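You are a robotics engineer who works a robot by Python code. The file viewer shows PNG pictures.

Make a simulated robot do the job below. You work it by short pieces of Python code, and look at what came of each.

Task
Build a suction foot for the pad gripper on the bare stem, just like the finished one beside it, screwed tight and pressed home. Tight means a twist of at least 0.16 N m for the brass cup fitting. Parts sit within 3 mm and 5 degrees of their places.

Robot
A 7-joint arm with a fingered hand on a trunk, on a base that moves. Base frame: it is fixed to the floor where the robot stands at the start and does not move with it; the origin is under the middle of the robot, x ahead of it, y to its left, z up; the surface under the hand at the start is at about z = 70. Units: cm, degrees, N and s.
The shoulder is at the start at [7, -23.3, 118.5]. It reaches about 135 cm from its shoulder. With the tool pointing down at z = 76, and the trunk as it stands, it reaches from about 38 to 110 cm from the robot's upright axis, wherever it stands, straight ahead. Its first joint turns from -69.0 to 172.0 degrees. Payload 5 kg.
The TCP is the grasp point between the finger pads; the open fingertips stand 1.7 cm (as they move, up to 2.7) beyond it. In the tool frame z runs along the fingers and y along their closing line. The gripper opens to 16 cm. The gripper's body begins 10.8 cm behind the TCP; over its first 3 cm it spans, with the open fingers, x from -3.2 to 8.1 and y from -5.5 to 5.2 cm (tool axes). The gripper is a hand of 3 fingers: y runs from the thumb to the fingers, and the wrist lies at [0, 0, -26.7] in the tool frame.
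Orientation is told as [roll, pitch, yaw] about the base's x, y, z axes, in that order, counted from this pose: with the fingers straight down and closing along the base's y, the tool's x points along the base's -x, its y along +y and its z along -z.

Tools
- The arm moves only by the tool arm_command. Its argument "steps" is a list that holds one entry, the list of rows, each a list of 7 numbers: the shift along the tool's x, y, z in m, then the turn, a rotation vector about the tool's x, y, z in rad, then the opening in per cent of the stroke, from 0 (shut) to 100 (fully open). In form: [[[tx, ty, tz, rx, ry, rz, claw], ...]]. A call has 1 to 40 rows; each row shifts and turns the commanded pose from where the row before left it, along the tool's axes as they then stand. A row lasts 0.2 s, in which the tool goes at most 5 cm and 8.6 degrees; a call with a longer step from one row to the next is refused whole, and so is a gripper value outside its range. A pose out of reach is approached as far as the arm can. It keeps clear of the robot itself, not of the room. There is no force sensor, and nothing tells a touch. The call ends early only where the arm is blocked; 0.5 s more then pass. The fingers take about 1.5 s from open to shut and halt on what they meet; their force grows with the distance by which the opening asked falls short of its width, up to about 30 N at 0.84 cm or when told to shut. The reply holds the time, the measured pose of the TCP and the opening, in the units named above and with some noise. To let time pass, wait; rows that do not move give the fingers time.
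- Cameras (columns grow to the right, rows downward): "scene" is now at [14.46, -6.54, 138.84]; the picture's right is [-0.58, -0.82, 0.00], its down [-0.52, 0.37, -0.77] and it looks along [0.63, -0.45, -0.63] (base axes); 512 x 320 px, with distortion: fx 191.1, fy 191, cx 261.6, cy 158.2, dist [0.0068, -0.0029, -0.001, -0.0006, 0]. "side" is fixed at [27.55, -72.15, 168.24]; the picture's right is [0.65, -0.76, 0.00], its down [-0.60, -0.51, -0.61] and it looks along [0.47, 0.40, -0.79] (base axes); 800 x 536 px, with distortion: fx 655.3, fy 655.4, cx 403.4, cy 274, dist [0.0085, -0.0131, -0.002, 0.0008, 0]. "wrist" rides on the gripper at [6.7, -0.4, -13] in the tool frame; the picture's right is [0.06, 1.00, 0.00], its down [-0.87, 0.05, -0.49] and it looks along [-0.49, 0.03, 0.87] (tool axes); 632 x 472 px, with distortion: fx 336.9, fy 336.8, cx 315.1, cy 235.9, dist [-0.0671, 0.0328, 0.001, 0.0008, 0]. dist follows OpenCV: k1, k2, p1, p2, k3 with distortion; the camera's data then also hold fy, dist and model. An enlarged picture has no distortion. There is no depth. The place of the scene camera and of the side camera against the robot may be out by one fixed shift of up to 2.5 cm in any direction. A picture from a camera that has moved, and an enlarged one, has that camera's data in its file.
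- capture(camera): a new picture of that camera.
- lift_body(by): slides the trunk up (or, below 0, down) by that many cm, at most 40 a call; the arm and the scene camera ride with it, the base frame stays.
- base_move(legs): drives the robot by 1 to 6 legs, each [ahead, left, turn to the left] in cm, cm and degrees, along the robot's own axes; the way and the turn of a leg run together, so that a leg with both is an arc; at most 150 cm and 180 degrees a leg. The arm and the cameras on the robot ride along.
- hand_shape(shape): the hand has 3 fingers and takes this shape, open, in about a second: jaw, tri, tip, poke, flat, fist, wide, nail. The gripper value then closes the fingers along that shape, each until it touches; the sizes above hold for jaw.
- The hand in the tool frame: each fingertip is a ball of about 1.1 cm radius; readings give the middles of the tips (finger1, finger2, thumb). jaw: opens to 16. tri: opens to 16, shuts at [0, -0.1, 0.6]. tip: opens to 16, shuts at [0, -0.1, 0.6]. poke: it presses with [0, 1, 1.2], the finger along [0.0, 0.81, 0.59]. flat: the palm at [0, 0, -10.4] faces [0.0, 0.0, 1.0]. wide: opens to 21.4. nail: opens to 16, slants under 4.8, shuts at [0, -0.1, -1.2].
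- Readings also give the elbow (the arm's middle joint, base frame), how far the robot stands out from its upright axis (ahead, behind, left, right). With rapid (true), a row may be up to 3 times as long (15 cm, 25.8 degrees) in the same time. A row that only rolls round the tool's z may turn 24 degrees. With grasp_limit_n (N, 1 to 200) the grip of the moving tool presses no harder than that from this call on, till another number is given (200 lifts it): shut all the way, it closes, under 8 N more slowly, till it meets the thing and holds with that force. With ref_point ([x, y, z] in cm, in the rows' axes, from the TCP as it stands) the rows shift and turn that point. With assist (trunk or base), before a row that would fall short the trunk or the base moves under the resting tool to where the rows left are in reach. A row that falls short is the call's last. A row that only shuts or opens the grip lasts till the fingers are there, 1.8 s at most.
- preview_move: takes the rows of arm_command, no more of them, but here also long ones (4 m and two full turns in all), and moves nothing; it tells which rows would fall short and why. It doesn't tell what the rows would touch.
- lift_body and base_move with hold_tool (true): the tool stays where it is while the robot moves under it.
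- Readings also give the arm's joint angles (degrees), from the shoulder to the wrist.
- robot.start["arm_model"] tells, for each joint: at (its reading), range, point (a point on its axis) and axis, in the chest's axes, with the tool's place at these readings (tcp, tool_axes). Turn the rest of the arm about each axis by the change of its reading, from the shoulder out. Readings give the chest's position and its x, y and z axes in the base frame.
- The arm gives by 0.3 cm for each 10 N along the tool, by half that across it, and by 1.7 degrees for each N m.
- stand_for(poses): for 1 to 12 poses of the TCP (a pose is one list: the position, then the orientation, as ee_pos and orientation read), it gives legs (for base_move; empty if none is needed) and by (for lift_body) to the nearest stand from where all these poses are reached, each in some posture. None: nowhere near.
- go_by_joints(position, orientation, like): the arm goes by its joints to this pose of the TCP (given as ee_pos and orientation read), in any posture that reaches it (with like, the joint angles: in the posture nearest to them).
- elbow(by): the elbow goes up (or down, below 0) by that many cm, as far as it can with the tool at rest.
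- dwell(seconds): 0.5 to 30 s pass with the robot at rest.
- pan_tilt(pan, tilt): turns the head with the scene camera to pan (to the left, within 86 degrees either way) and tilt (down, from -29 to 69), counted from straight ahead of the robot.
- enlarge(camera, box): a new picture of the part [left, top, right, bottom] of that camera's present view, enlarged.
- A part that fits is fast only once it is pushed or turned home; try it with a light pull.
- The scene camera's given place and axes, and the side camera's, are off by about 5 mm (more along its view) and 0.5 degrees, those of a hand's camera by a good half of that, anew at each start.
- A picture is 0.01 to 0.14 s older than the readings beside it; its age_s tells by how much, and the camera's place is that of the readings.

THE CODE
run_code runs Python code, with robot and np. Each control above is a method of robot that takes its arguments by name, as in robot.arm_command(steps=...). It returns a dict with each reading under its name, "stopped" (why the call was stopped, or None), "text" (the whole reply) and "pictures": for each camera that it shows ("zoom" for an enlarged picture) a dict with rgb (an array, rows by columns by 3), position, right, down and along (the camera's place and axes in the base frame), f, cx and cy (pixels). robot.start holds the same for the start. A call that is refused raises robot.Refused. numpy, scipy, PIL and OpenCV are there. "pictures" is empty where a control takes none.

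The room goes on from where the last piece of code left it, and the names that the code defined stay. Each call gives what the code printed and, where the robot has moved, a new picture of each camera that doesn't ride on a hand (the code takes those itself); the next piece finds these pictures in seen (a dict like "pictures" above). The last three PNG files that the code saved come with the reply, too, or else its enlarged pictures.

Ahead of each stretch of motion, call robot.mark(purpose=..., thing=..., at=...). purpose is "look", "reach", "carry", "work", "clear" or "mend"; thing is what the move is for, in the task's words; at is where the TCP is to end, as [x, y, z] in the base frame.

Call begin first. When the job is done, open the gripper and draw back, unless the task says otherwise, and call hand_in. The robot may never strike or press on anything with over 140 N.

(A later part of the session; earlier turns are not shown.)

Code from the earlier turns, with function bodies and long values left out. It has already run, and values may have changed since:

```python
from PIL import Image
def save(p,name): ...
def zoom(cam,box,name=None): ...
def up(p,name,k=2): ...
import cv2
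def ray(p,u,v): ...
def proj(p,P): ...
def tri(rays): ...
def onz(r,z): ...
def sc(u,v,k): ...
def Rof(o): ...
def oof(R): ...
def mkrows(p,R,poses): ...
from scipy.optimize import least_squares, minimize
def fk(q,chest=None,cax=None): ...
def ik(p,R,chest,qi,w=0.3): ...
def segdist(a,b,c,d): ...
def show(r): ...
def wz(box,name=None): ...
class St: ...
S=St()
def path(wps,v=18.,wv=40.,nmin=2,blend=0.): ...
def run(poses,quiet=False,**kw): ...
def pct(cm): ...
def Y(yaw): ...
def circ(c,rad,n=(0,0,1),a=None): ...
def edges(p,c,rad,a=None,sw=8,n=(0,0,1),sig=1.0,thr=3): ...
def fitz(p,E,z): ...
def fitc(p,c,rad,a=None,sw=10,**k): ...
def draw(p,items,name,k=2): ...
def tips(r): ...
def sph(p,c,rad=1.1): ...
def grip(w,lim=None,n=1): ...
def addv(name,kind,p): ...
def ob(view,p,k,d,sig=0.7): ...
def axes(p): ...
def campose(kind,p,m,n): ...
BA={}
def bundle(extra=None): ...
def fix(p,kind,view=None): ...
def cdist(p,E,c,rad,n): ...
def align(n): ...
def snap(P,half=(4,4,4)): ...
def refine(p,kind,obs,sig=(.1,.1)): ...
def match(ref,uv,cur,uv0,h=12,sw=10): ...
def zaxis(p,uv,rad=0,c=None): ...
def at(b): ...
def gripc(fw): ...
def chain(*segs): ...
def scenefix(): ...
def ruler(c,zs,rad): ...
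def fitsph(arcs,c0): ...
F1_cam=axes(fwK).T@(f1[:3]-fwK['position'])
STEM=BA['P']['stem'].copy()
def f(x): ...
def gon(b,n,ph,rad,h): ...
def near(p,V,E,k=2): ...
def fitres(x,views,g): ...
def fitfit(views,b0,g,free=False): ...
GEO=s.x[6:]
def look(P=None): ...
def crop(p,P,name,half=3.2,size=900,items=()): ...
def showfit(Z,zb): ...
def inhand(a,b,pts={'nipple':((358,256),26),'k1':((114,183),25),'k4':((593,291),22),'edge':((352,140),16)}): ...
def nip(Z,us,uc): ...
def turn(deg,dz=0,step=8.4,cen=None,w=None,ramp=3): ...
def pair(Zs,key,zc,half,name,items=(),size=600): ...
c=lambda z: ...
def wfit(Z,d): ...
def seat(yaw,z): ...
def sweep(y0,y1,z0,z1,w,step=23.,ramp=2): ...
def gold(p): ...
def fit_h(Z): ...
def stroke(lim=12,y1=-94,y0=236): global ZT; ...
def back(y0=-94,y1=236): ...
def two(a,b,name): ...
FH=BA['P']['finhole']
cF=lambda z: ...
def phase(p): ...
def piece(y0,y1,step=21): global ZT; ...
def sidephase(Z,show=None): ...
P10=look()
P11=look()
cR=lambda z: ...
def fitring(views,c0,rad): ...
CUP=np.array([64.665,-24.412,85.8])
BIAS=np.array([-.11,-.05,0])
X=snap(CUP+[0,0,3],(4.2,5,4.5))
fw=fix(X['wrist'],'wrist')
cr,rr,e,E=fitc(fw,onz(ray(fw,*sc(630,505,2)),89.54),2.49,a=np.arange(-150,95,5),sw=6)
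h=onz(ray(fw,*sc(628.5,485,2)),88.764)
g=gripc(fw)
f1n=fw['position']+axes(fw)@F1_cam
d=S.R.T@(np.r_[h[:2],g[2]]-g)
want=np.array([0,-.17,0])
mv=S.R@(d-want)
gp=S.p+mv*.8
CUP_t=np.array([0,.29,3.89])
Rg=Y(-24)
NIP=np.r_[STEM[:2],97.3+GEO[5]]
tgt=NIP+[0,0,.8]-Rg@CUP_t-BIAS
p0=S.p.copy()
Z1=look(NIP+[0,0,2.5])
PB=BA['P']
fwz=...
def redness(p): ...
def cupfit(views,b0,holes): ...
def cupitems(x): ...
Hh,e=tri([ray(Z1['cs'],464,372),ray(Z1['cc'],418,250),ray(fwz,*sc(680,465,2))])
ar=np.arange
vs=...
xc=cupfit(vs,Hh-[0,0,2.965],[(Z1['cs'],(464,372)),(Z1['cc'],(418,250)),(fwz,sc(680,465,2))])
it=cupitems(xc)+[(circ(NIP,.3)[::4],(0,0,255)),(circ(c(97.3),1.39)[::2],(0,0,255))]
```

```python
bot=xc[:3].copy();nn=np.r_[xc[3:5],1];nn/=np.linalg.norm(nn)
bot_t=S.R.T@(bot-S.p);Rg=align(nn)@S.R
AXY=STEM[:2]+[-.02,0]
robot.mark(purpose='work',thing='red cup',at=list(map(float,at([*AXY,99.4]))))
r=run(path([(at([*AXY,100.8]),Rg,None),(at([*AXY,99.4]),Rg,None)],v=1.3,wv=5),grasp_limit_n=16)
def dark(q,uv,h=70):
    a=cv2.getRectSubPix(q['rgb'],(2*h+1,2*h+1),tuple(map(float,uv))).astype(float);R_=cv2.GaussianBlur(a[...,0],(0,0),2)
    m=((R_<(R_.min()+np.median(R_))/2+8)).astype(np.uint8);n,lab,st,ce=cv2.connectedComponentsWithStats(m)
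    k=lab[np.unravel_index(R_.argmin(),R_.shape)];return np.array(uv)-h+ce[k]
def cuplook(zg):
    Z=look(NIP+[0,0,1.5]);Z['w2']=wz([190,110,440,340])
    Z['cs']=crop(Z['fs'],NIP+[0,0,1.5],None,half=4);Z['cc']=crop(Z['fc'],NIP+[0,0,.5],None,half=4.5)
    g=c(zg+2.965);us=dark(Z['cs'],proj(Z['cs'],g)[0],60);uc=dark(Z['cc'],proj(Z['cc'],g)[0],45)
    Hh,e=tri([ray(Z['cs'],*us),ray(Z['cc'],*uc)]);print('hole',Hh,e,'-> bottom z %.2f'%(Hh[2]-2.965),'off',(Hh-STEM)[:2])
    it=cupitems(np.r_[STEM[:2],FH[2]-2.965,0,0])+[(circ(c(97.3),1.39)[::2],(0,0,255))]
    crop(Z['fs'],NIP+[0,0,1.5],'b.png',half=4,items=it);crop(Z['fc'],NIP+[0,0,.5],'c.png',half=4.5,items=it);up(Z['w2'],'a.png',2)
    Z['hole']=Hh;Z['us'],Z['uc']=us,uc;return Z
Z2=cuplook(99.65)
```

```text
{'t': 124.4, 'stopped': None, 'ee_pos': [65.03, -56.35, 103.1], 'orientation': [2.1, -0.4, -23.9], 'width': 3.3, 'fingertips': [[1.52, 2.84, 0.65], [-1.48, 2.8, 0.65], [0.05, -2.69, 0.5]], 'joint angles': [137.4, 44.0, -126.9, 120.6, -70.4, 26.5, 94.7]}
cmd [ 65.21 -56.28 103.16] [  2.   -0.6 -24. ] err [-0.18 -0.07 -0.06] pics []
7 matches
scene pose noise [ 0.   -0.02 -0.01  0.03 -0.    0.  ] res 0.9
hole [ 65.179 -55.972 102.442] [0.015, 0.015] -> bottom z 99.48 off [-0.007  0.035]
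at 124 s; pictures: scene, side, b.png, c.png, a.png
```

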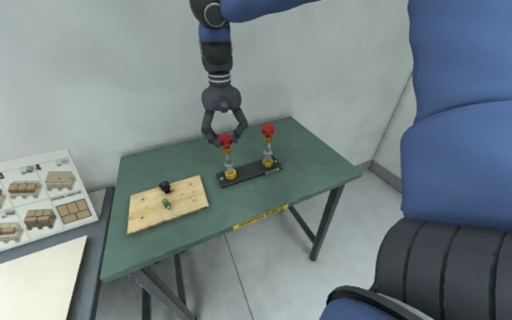

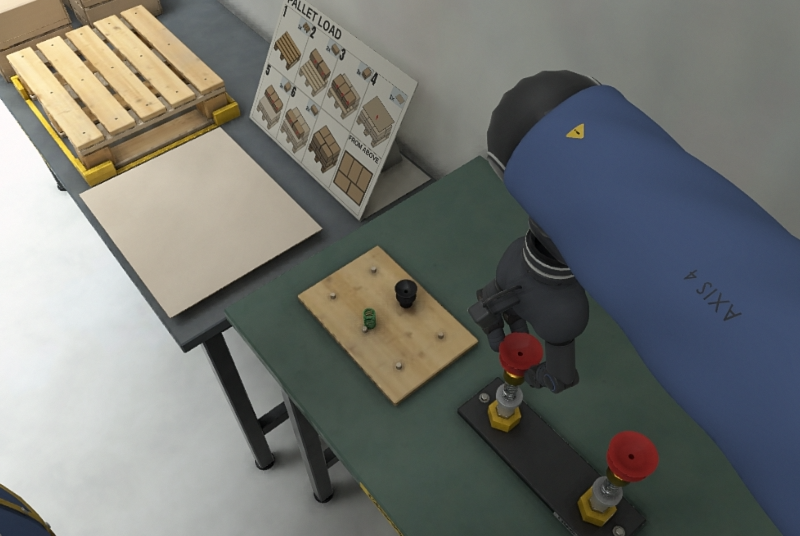

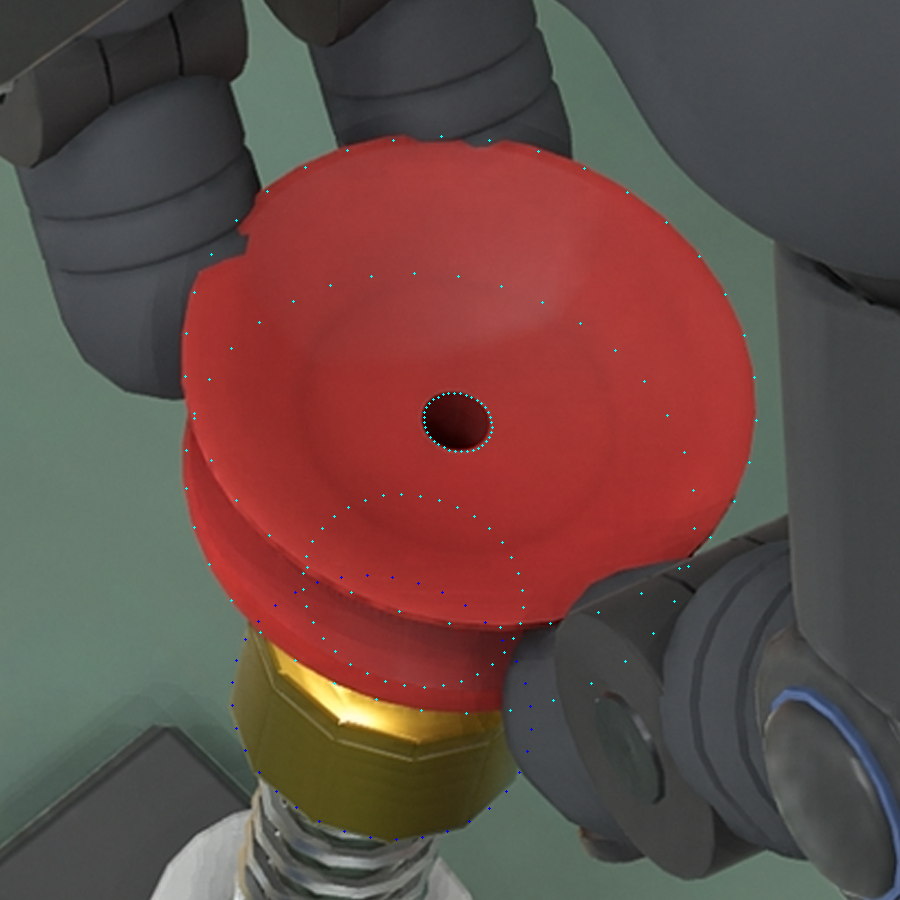

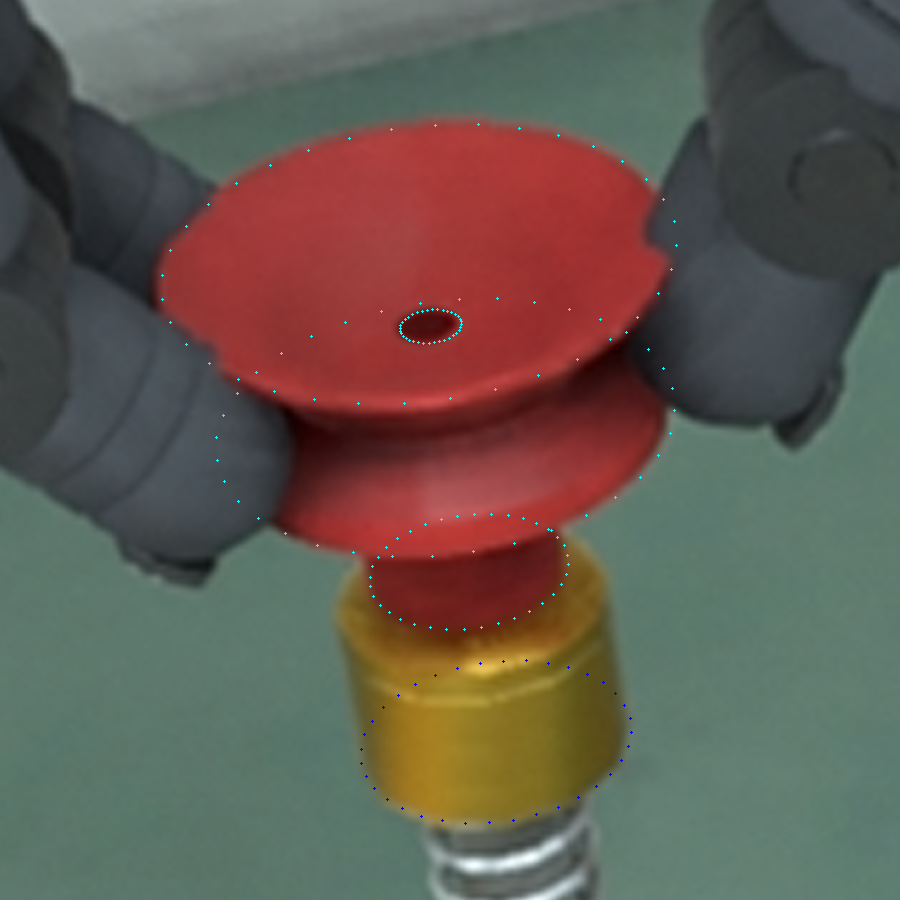

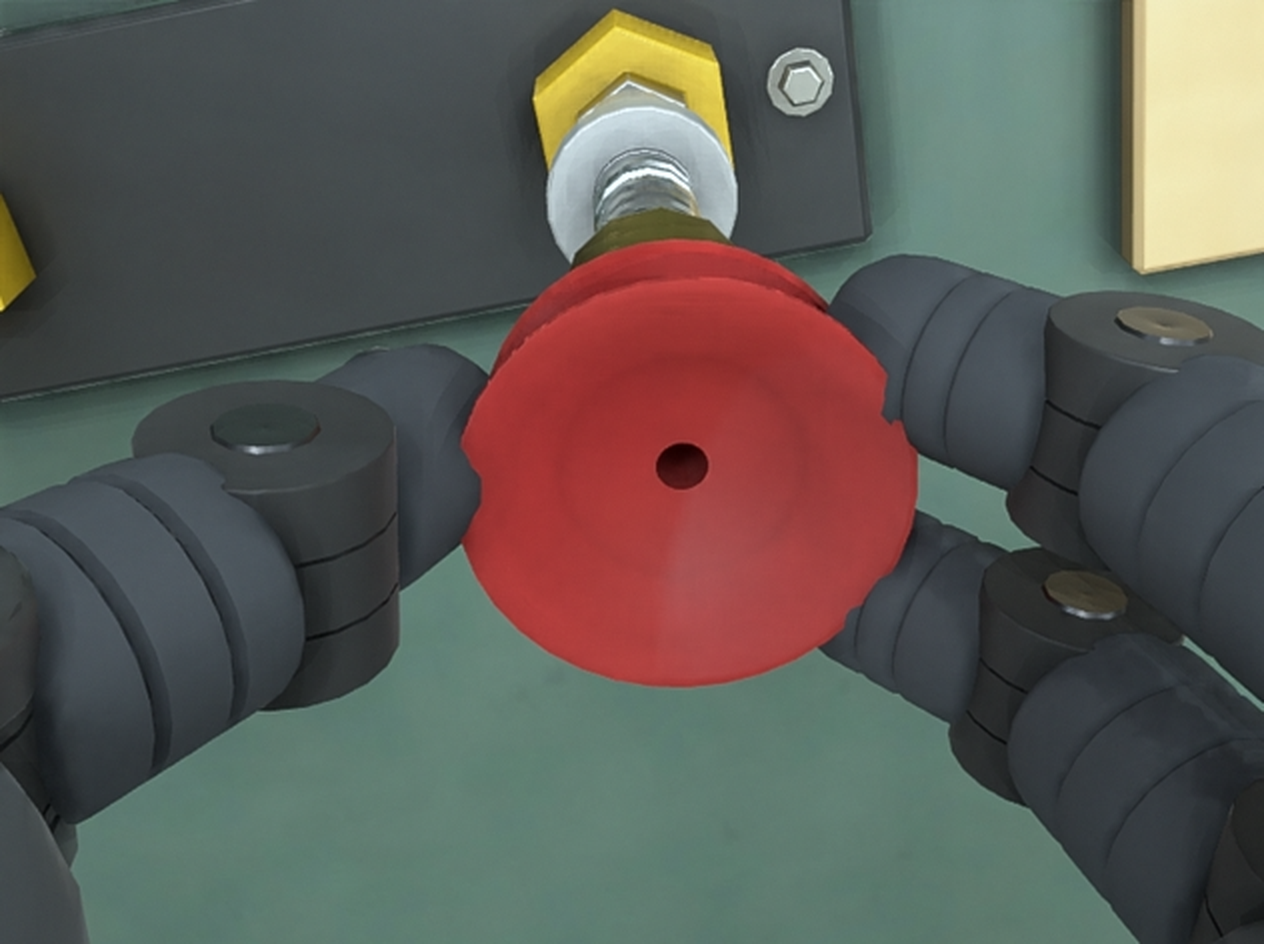

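```python
robot.mark(purpose='work',thing='red cup',at=list(map(float,at([*AXY,98.7]))))
r=run(path([(at([*AXY,98.7]),Rg,None)],v=1.0)+[(at([*AXY,98.7]),Rg,0)])
Z3=cuplook(99.4)
```

```text
{'t': 125.7, 'stopped': None, 'ee_pos': [65.09, -56.3, 103.12], 'orientation': [2.2, -0.4, -23.9], 'width': 3.31, 'fingertips': [[1.52, 2.84, 0.65], [-1.51, 2.74, 0.6], [0.05, -2.69, 0.5]], 'joint angles': [137.1, 44.0, -126.8, 120.5, -70.4, 26.2, 94.6]}
cmd [ 65.21 -56.28 102.46] [  2.   -0.6 -24. ] err [-0.12 -0.02  0.66] pics []
7 matches
scene pose noise [-0.01 -0.   -0.    0.02 -0.01 -0.  ] res 0.9
hole [ 65.2   -55.944 102.375] [0.015, 0.015] -> bottom z 99.41 off [0.013 0.062]
at 126 s; pictures: scene, side, b.png, c.png, a.png
```

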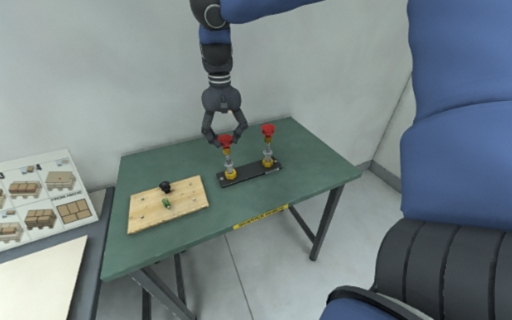

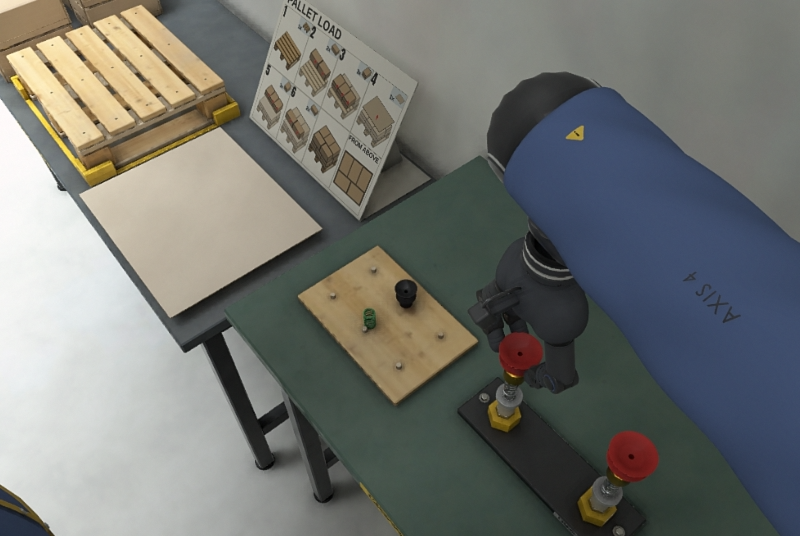

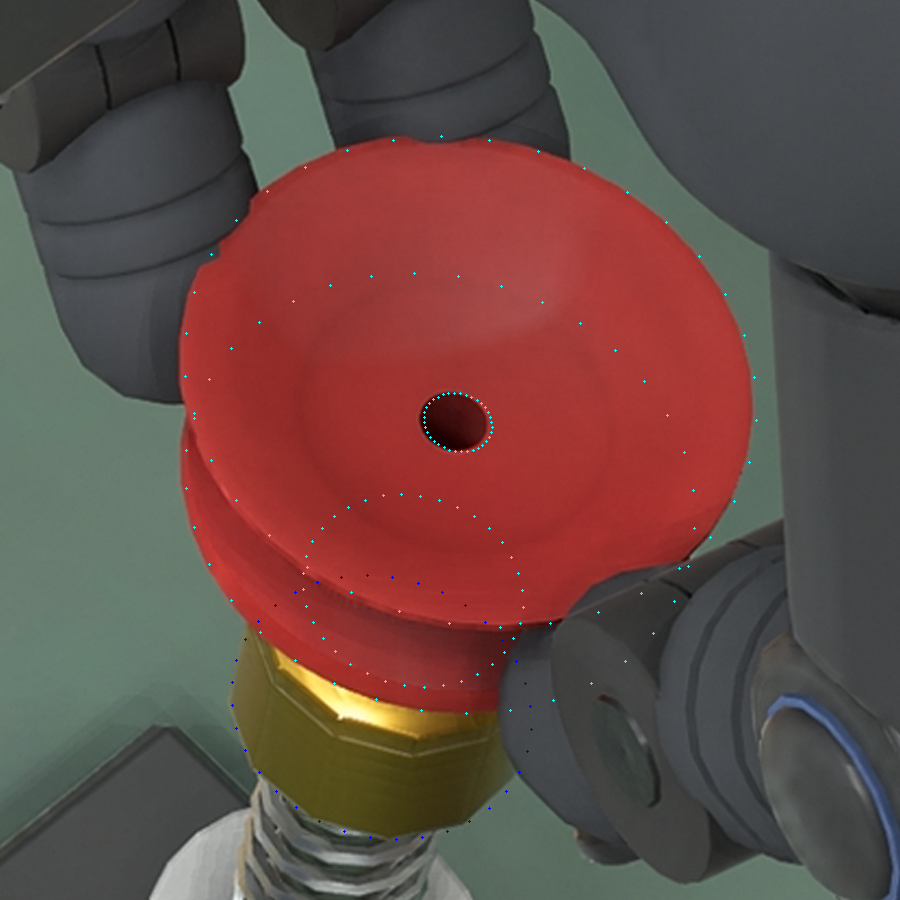

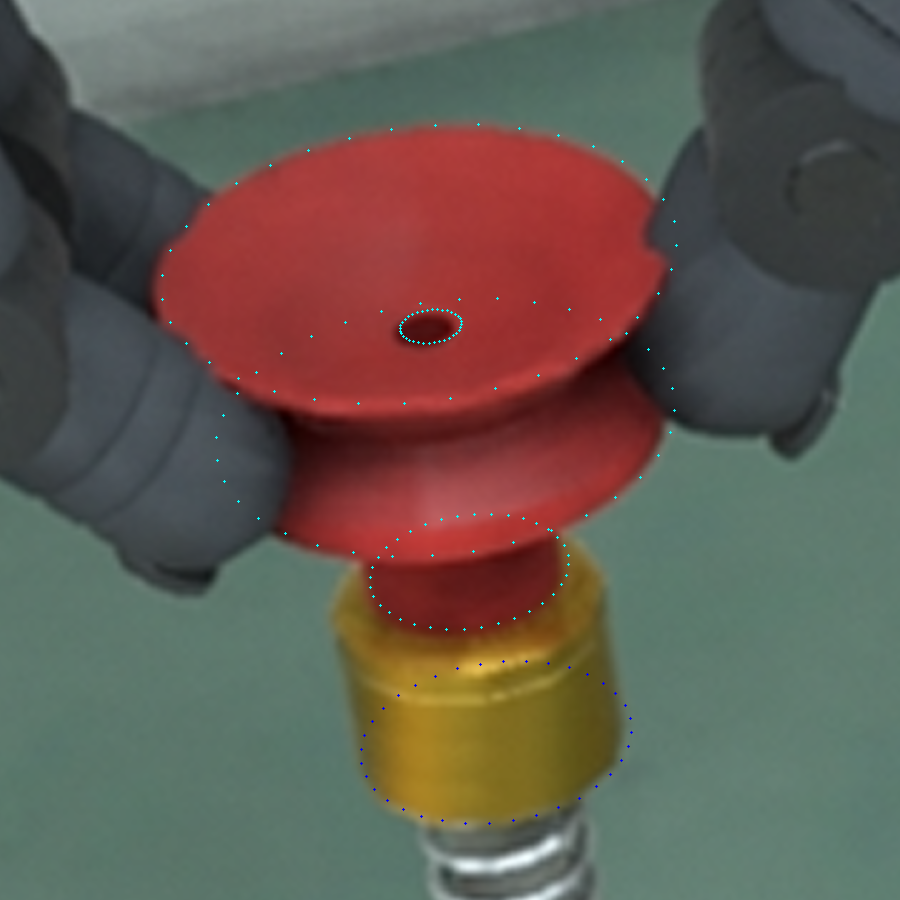

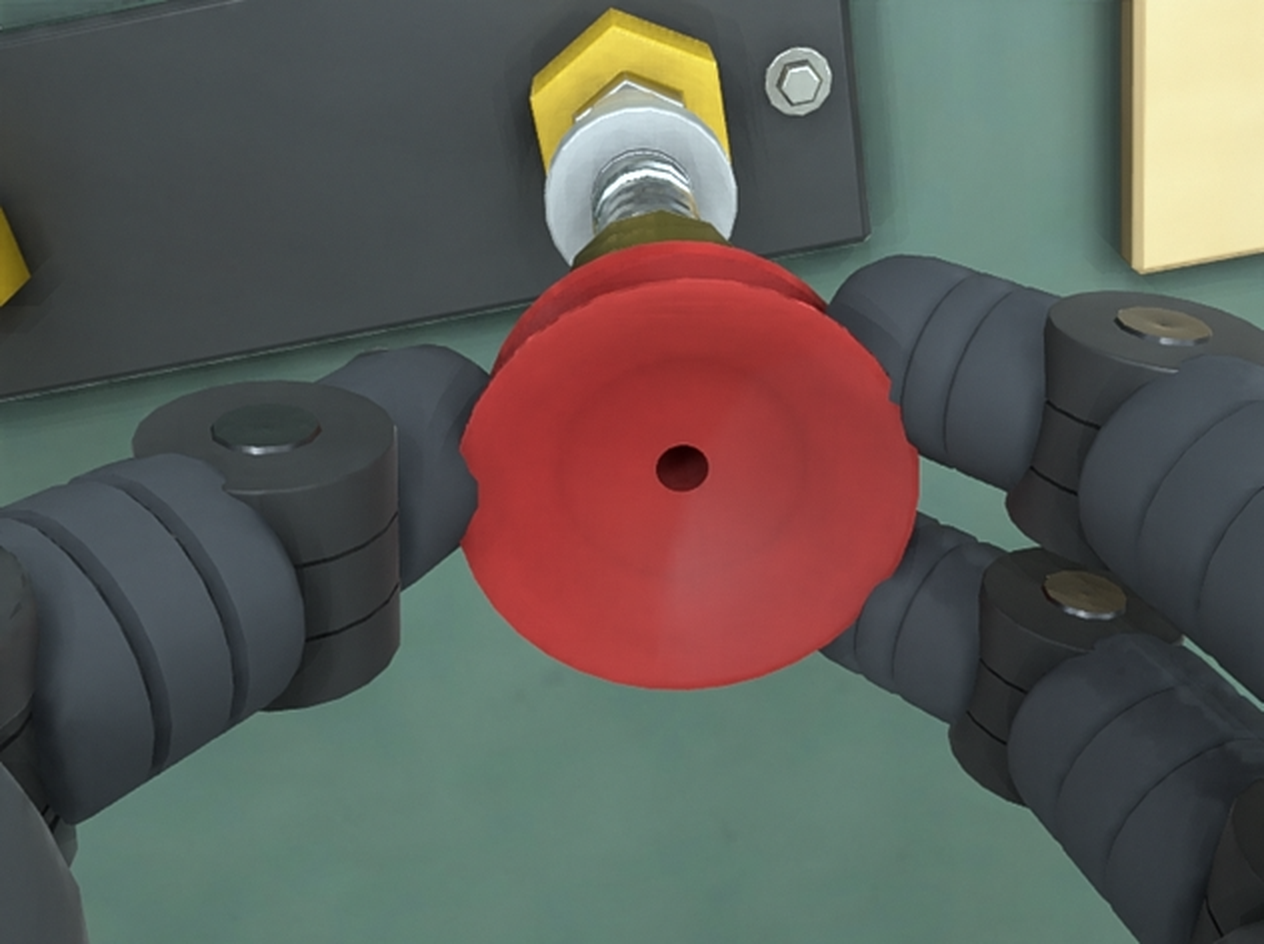

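```python
robot.mark(purpose='work',thing='red cup',at=list(map(float,at([*AXY,99.62]))))
r=run(path([(at([*AXY,99.62]),Rg,None)],v=1.2))
Z4=cuplook(99.5)
def zshift(a,b,P,h=25):
    m,q=match(a,proj(a,P)[0],b,proj(b,P)[0],h=h,sw=30);u=proj(b,P+[0,0,1])[0]-proj(b,P)[0];d=m-proj(b,P)[0];return round(float(d@u/(u@u)),3),round(float(q),2)
v=np.array([-.93,.36,0])
for nm,P in (('hole',c(102.38)),('neck bottom',c(99.41)+v*1.0),('fitting bottom',c(97.3)+v*1.37)):
    print(nm,zshift(Z3['cc'],Z4['cc'],P,h=40))
```

```text
{'t': 127.1, 'stopped': None, 'ee_pos': [65.11, -56.48, 103.1], 'orientation': [2.0, -0.3, -24.0], 'width': 3.27, 'fingertips': [[1.52, 2.84, 0.65], [-1.51, 2.74, 0.6], [0.05, -2.69, 0.5]], 'joint angles': [137.8, 43.8, -127.5, 120.6, -70.0, 26.6, 94.7]}
cmd [ 65.21 -56.28 103.38] [  2.   -0.6 -24. ] err [-0.1  -0.2  -0.28] pics []
7 matches
scene pose noise [-0.02 -0.01 -0.01  0.03 -0.02 -0.  ] res 0.8
hole [ 65.188 -56.049 102.408] [0.013, 0.013] -> bottom z 99.44 off [ 0.002 -0.042]
hole (0.046, 0.99)
neck bottom (0.04, 0.99)
fitting bottom (0.042, 0.98)
at 127 s; pictures: scene, side, b.png, c.png, a.png
```

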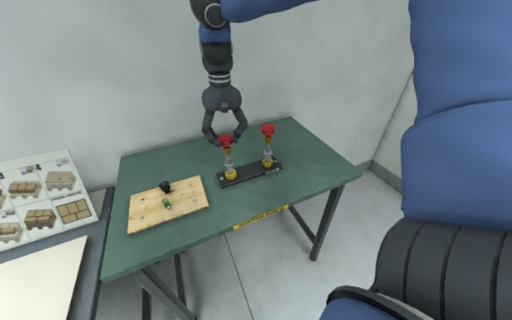

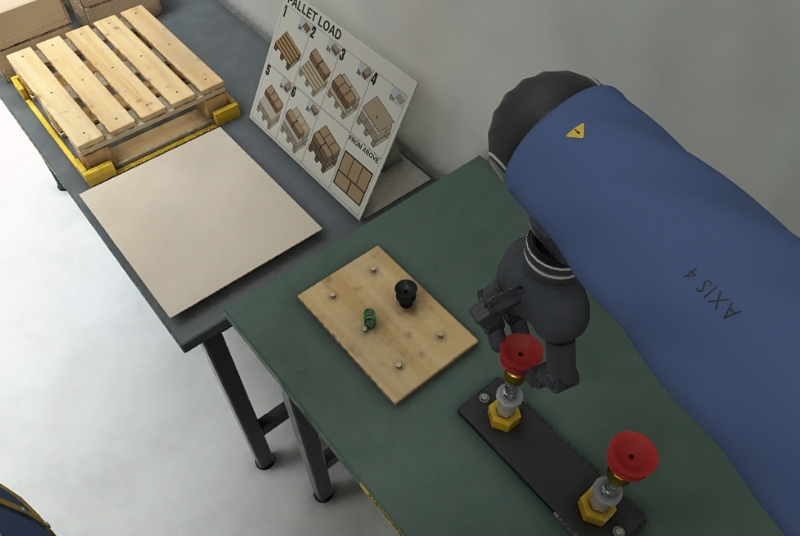

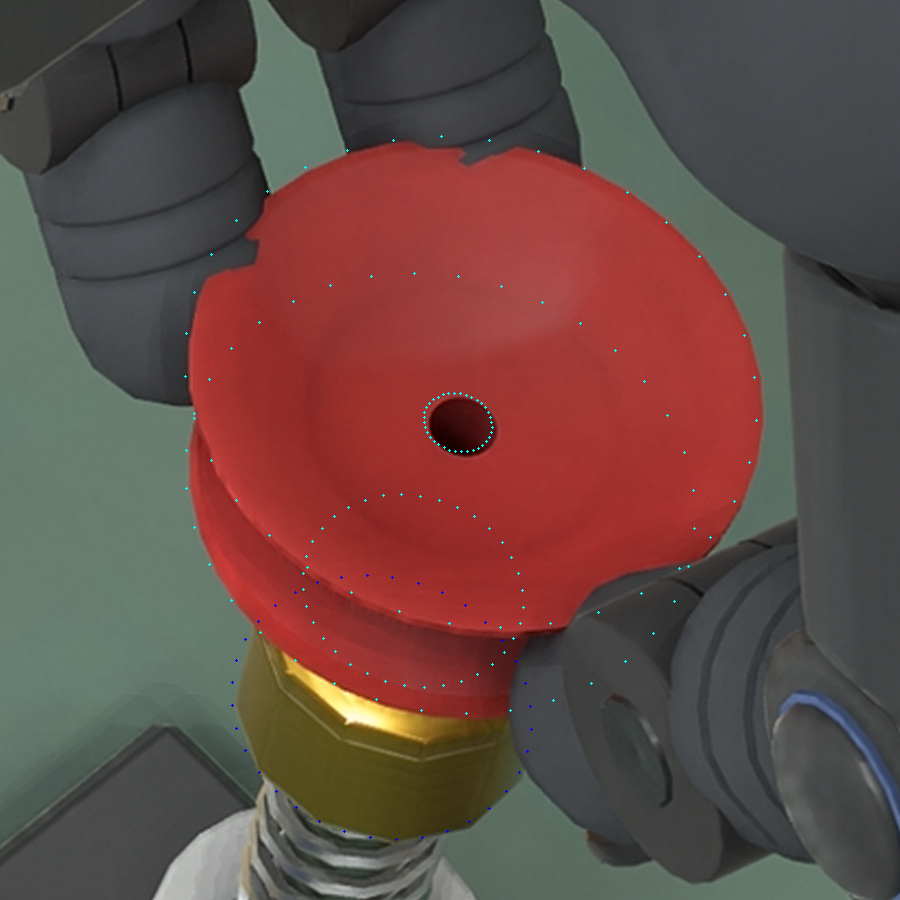

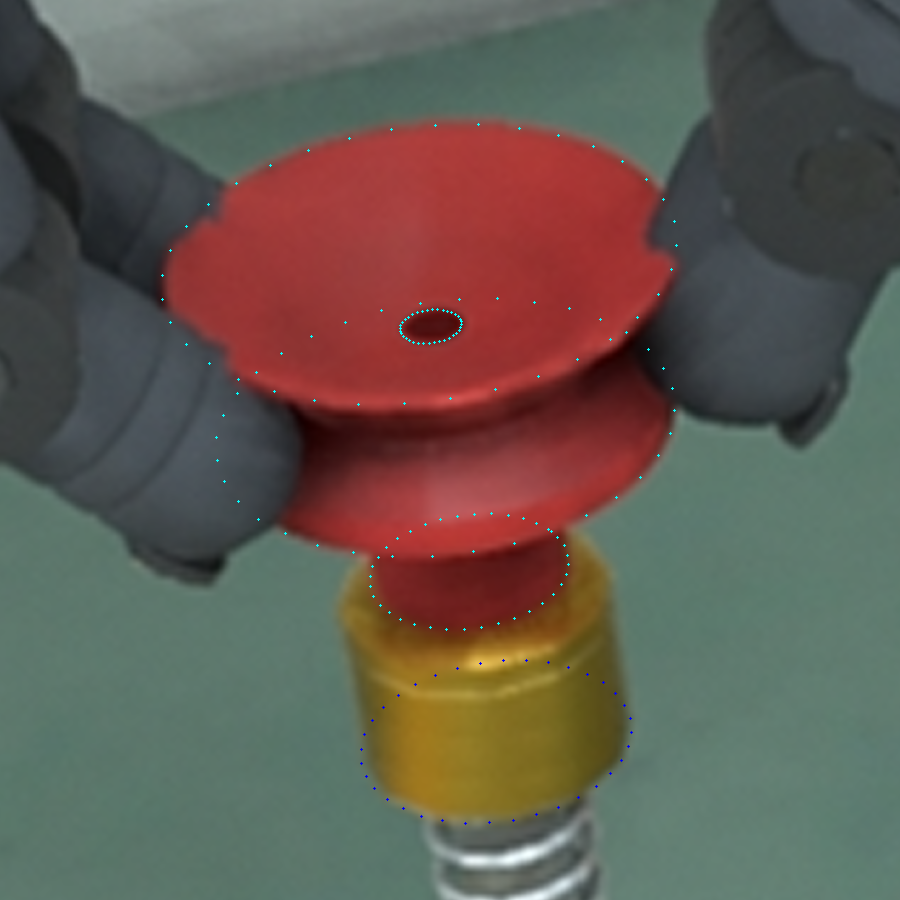

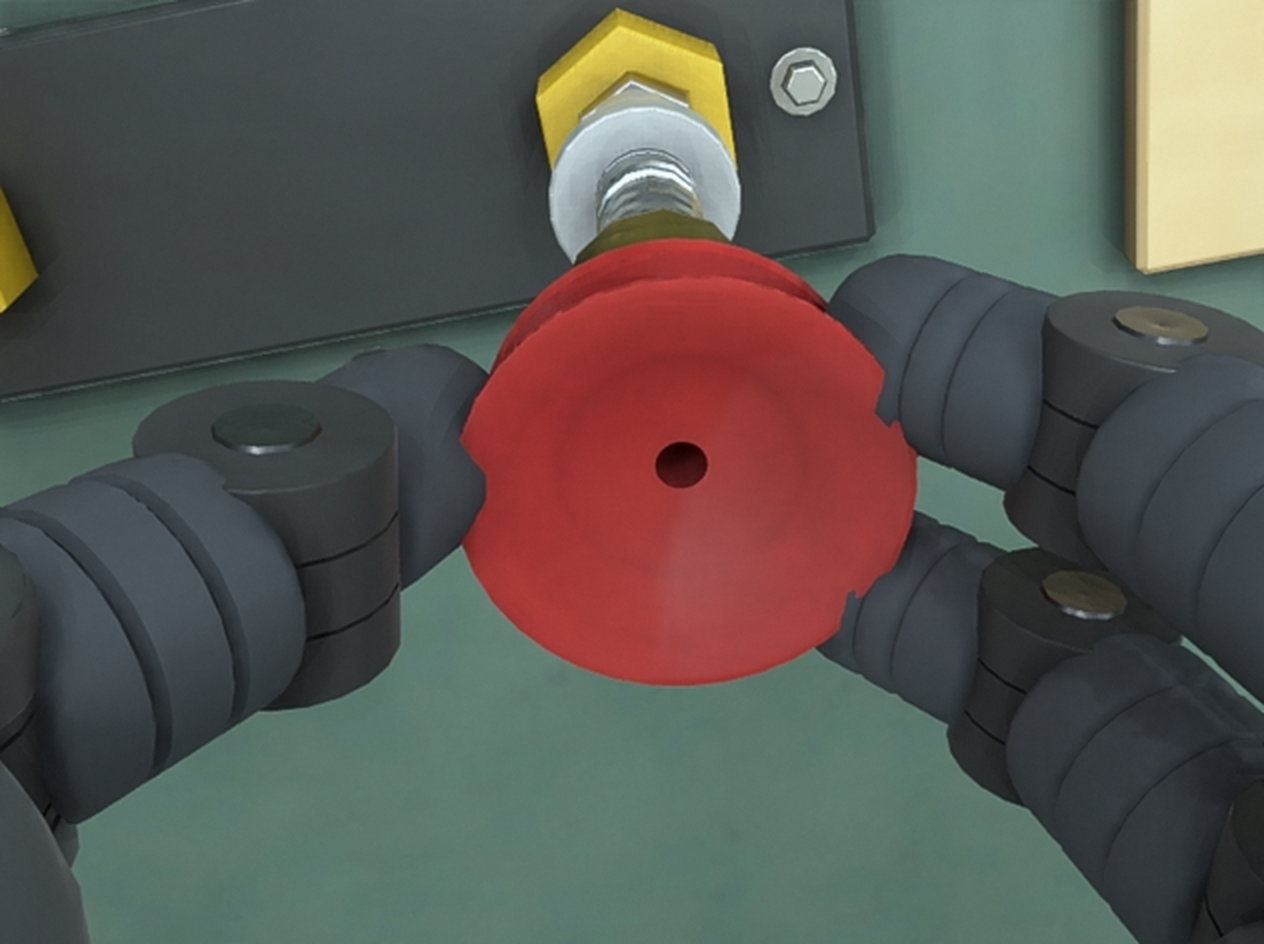

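```python
p1=at([*AXY,99.42]);endp=np.array([63.,-50.,115.])
robot.mark(purpose='clear',thing='red cup',at=list(map(float,endp)))
r=run([(p1,Rg,0),(p1,Rg,pct(6.4))],quiet=True)
r=run(path([(p1+[0,0,6.5],Rg,pct(6.8)),(endp,Y(-24),pct(9))],v=11,blend=3))
fq=scenefix();Fc=fq(zoom('scene',[210,114,290,190]));up(Fc,'a.png',3)
Fs=fix(zoom('side',[450,320,680,536]),'side');up(Fs,'b.png',2)
F1c=crop(fq(zoom('scene',[203,126,253,180])),c(96),None,half=9,size=800,items=());F2c=crop(fq(zoom('scene',[245,120,293,174])),cF(96),None,half=9,size=800);two(F1c,F2c,'c.png')
```

```text
{'t': 130.6, 'stopped': None, 'ee_pos': [62.87, -50.24, 114.95], 'orientation': [0.1, -0.1, -23.9], 'width': 8.91, 'fingertips': [[1.5, 5.47, 0.64], [-1.56, 5.55, 0.66], [0.07, -5.58, 0.45]], 'joint angles': [145.5, 36.3, -123.1, 117.7, -73.5, 38.9, 97.9]}
cmd [ 63. -50. 115.] [  0.   0. -24.] err [-0.13 -0.24 -0.05] pics []
7 matches
scene pose noise [-0.02  0.01  0.    0.02 -0.01  0.  ] res 2.2
at 131 s; pictures: scene, side, a.png, b.png, c.png
```

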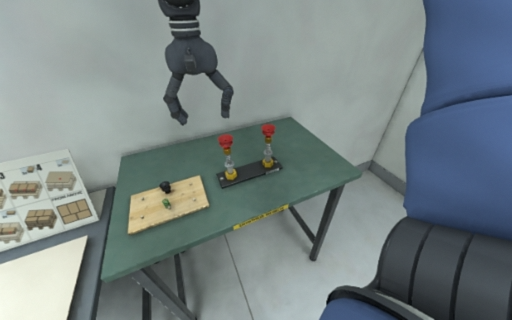

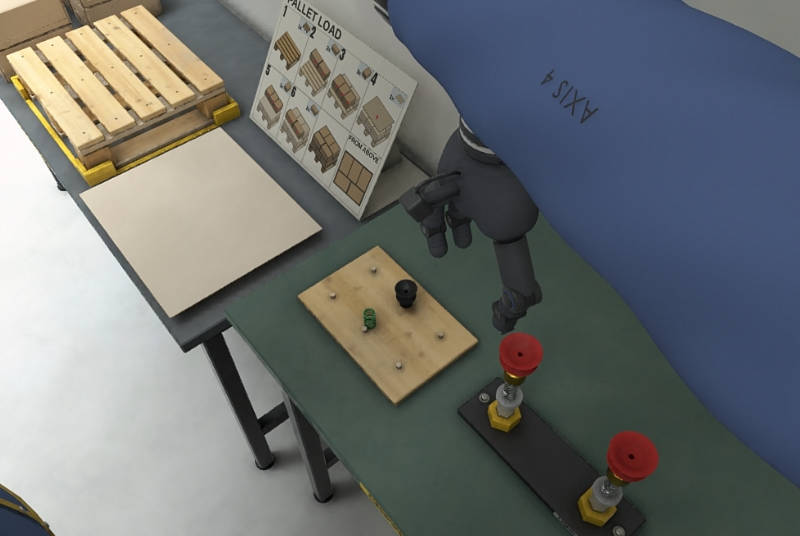

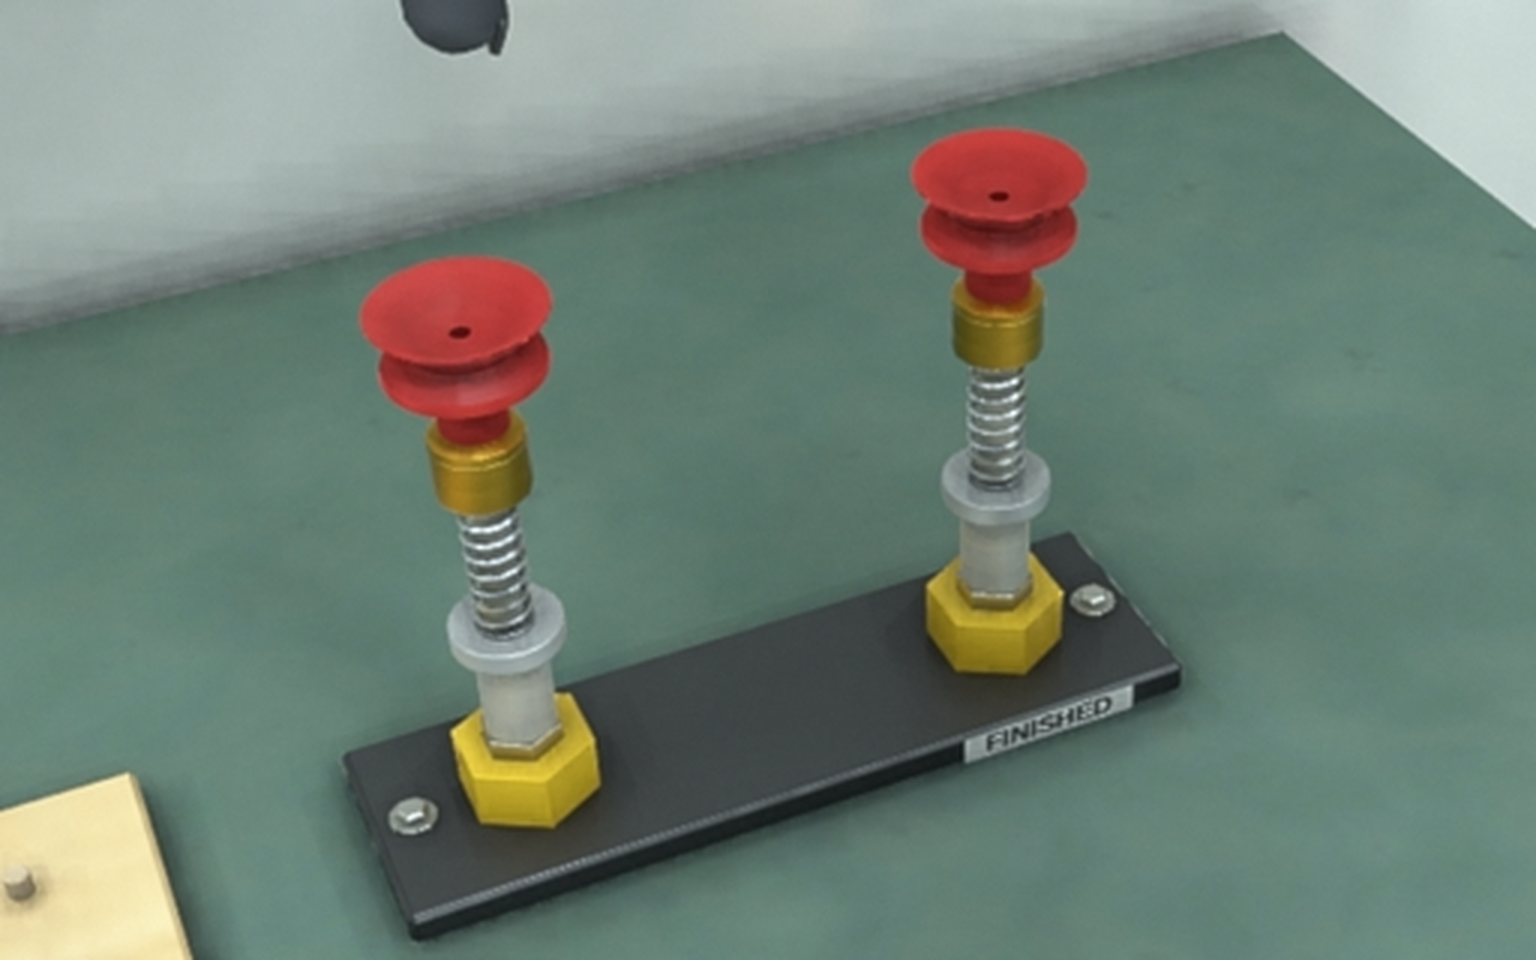

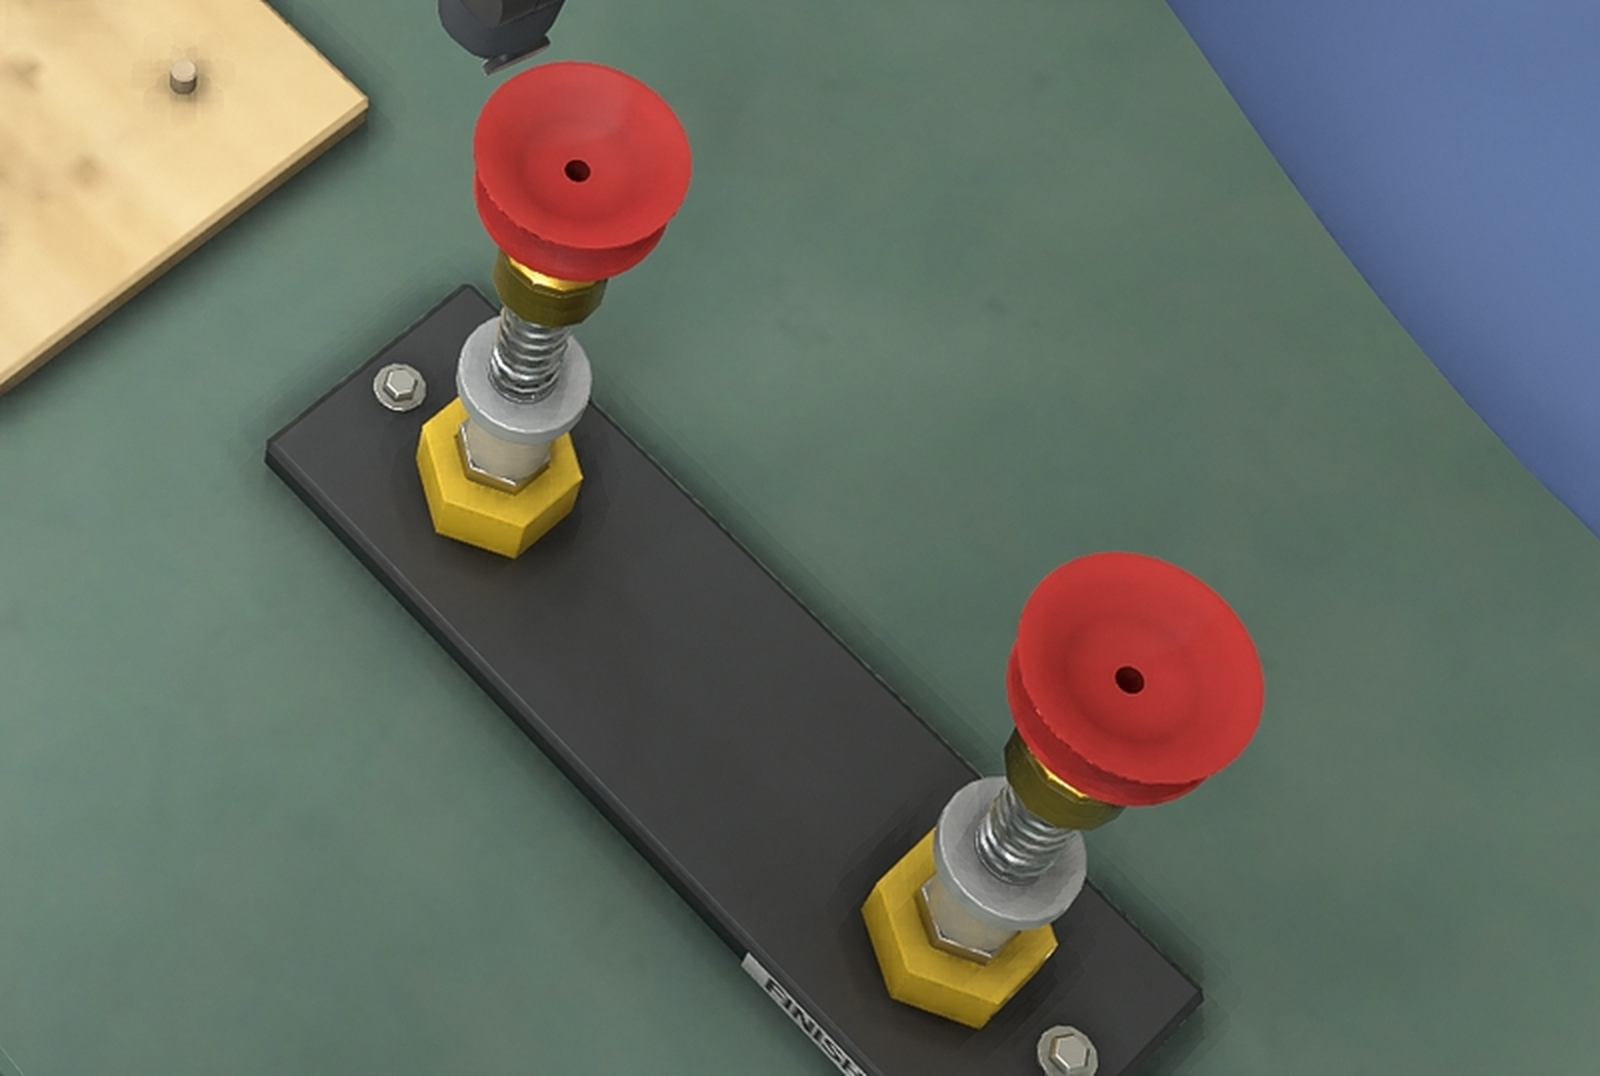

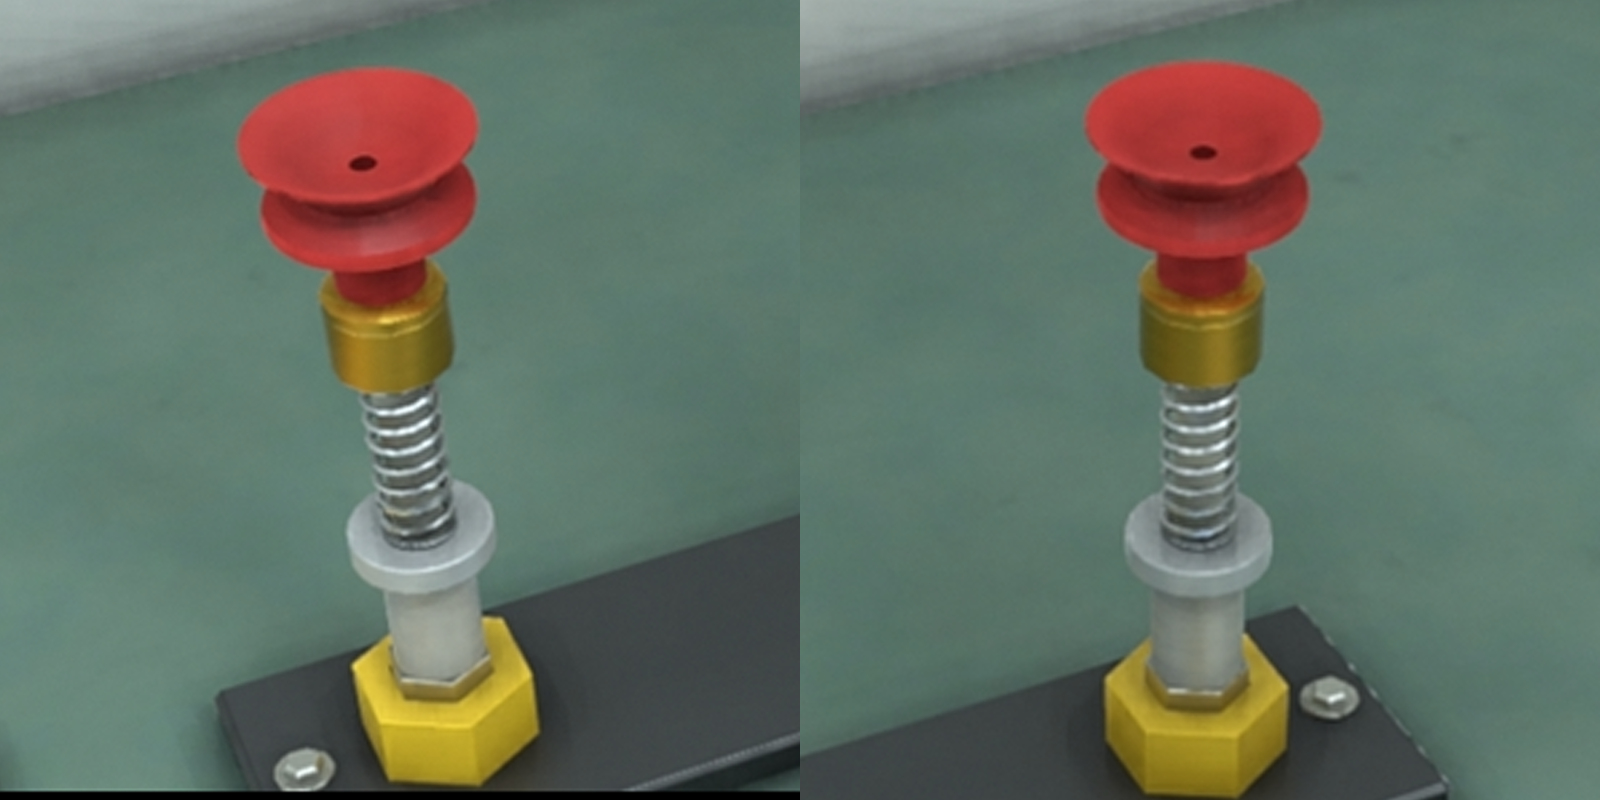

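```python
print('new',tri([ray(Fs,*sc(577,171,2)),ray(F1c,362,163)]),'finished',tri([ray(Fs,*sc(1129,680,2)),ray(F2c,403,152)]))
now=fix(zoom('side',[480,345,550,405]),'side')
ims=[crop(q,c(98.5),None,half=2.6,size=500)['rgb'] for q in (P10['fs'],P11['fs'],now)]
Image.fromarray(np.hstack(ims)).save('a.png')
up(zoom('scene',[225,195,300,238]),'b.png',2);up(zoom('side',[290,230,490,410]),'c.png',1)
```

```text
new (array([ 65.148, -55.987, 102.401]), [0.018, 0.018]) finished (array([ 62.341, -71.76 , 102.418]), [0.013, 0.013])
at 131 s; pictures: a.png, b.png, c.png
```

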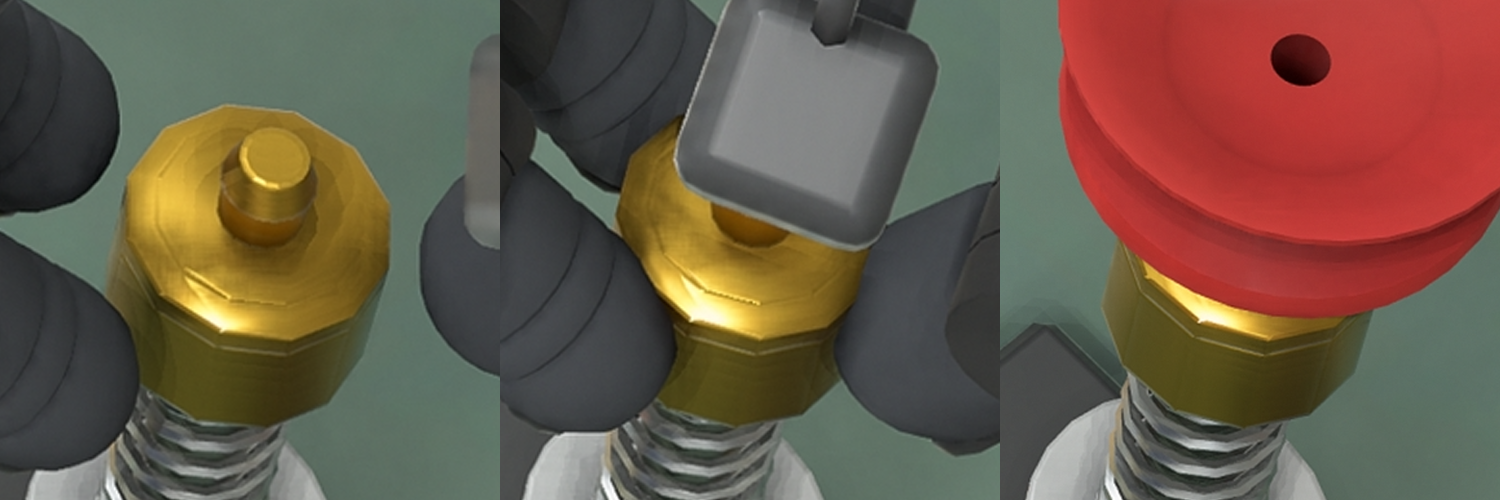

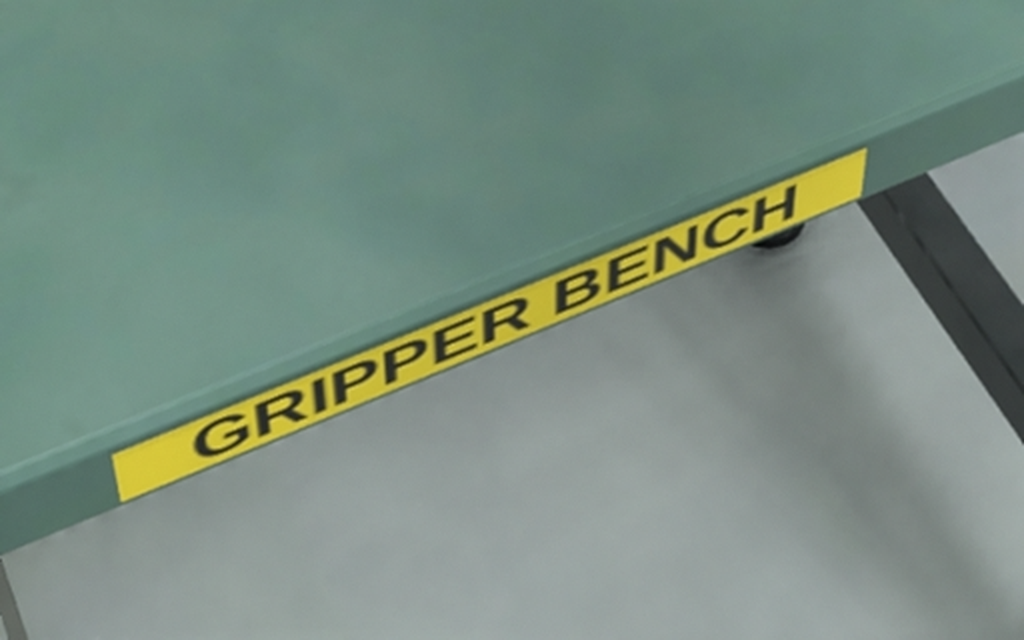

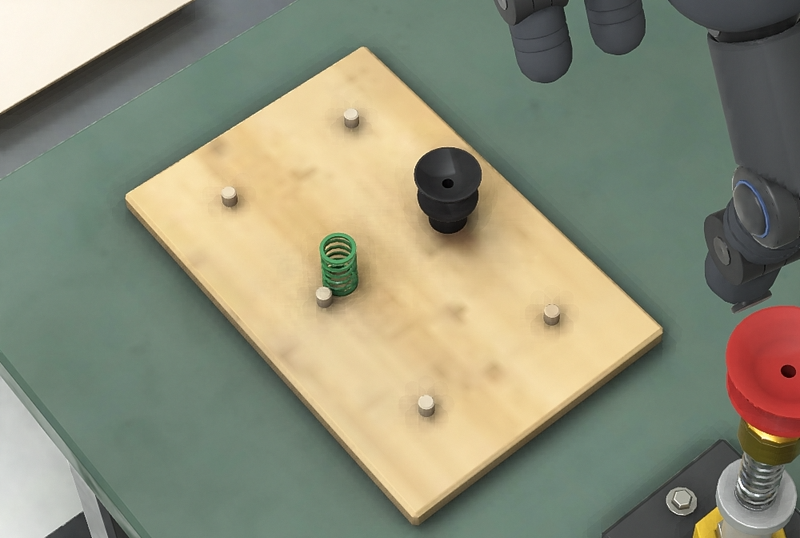

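Request:
hand_in()

```text
Handed in.
```

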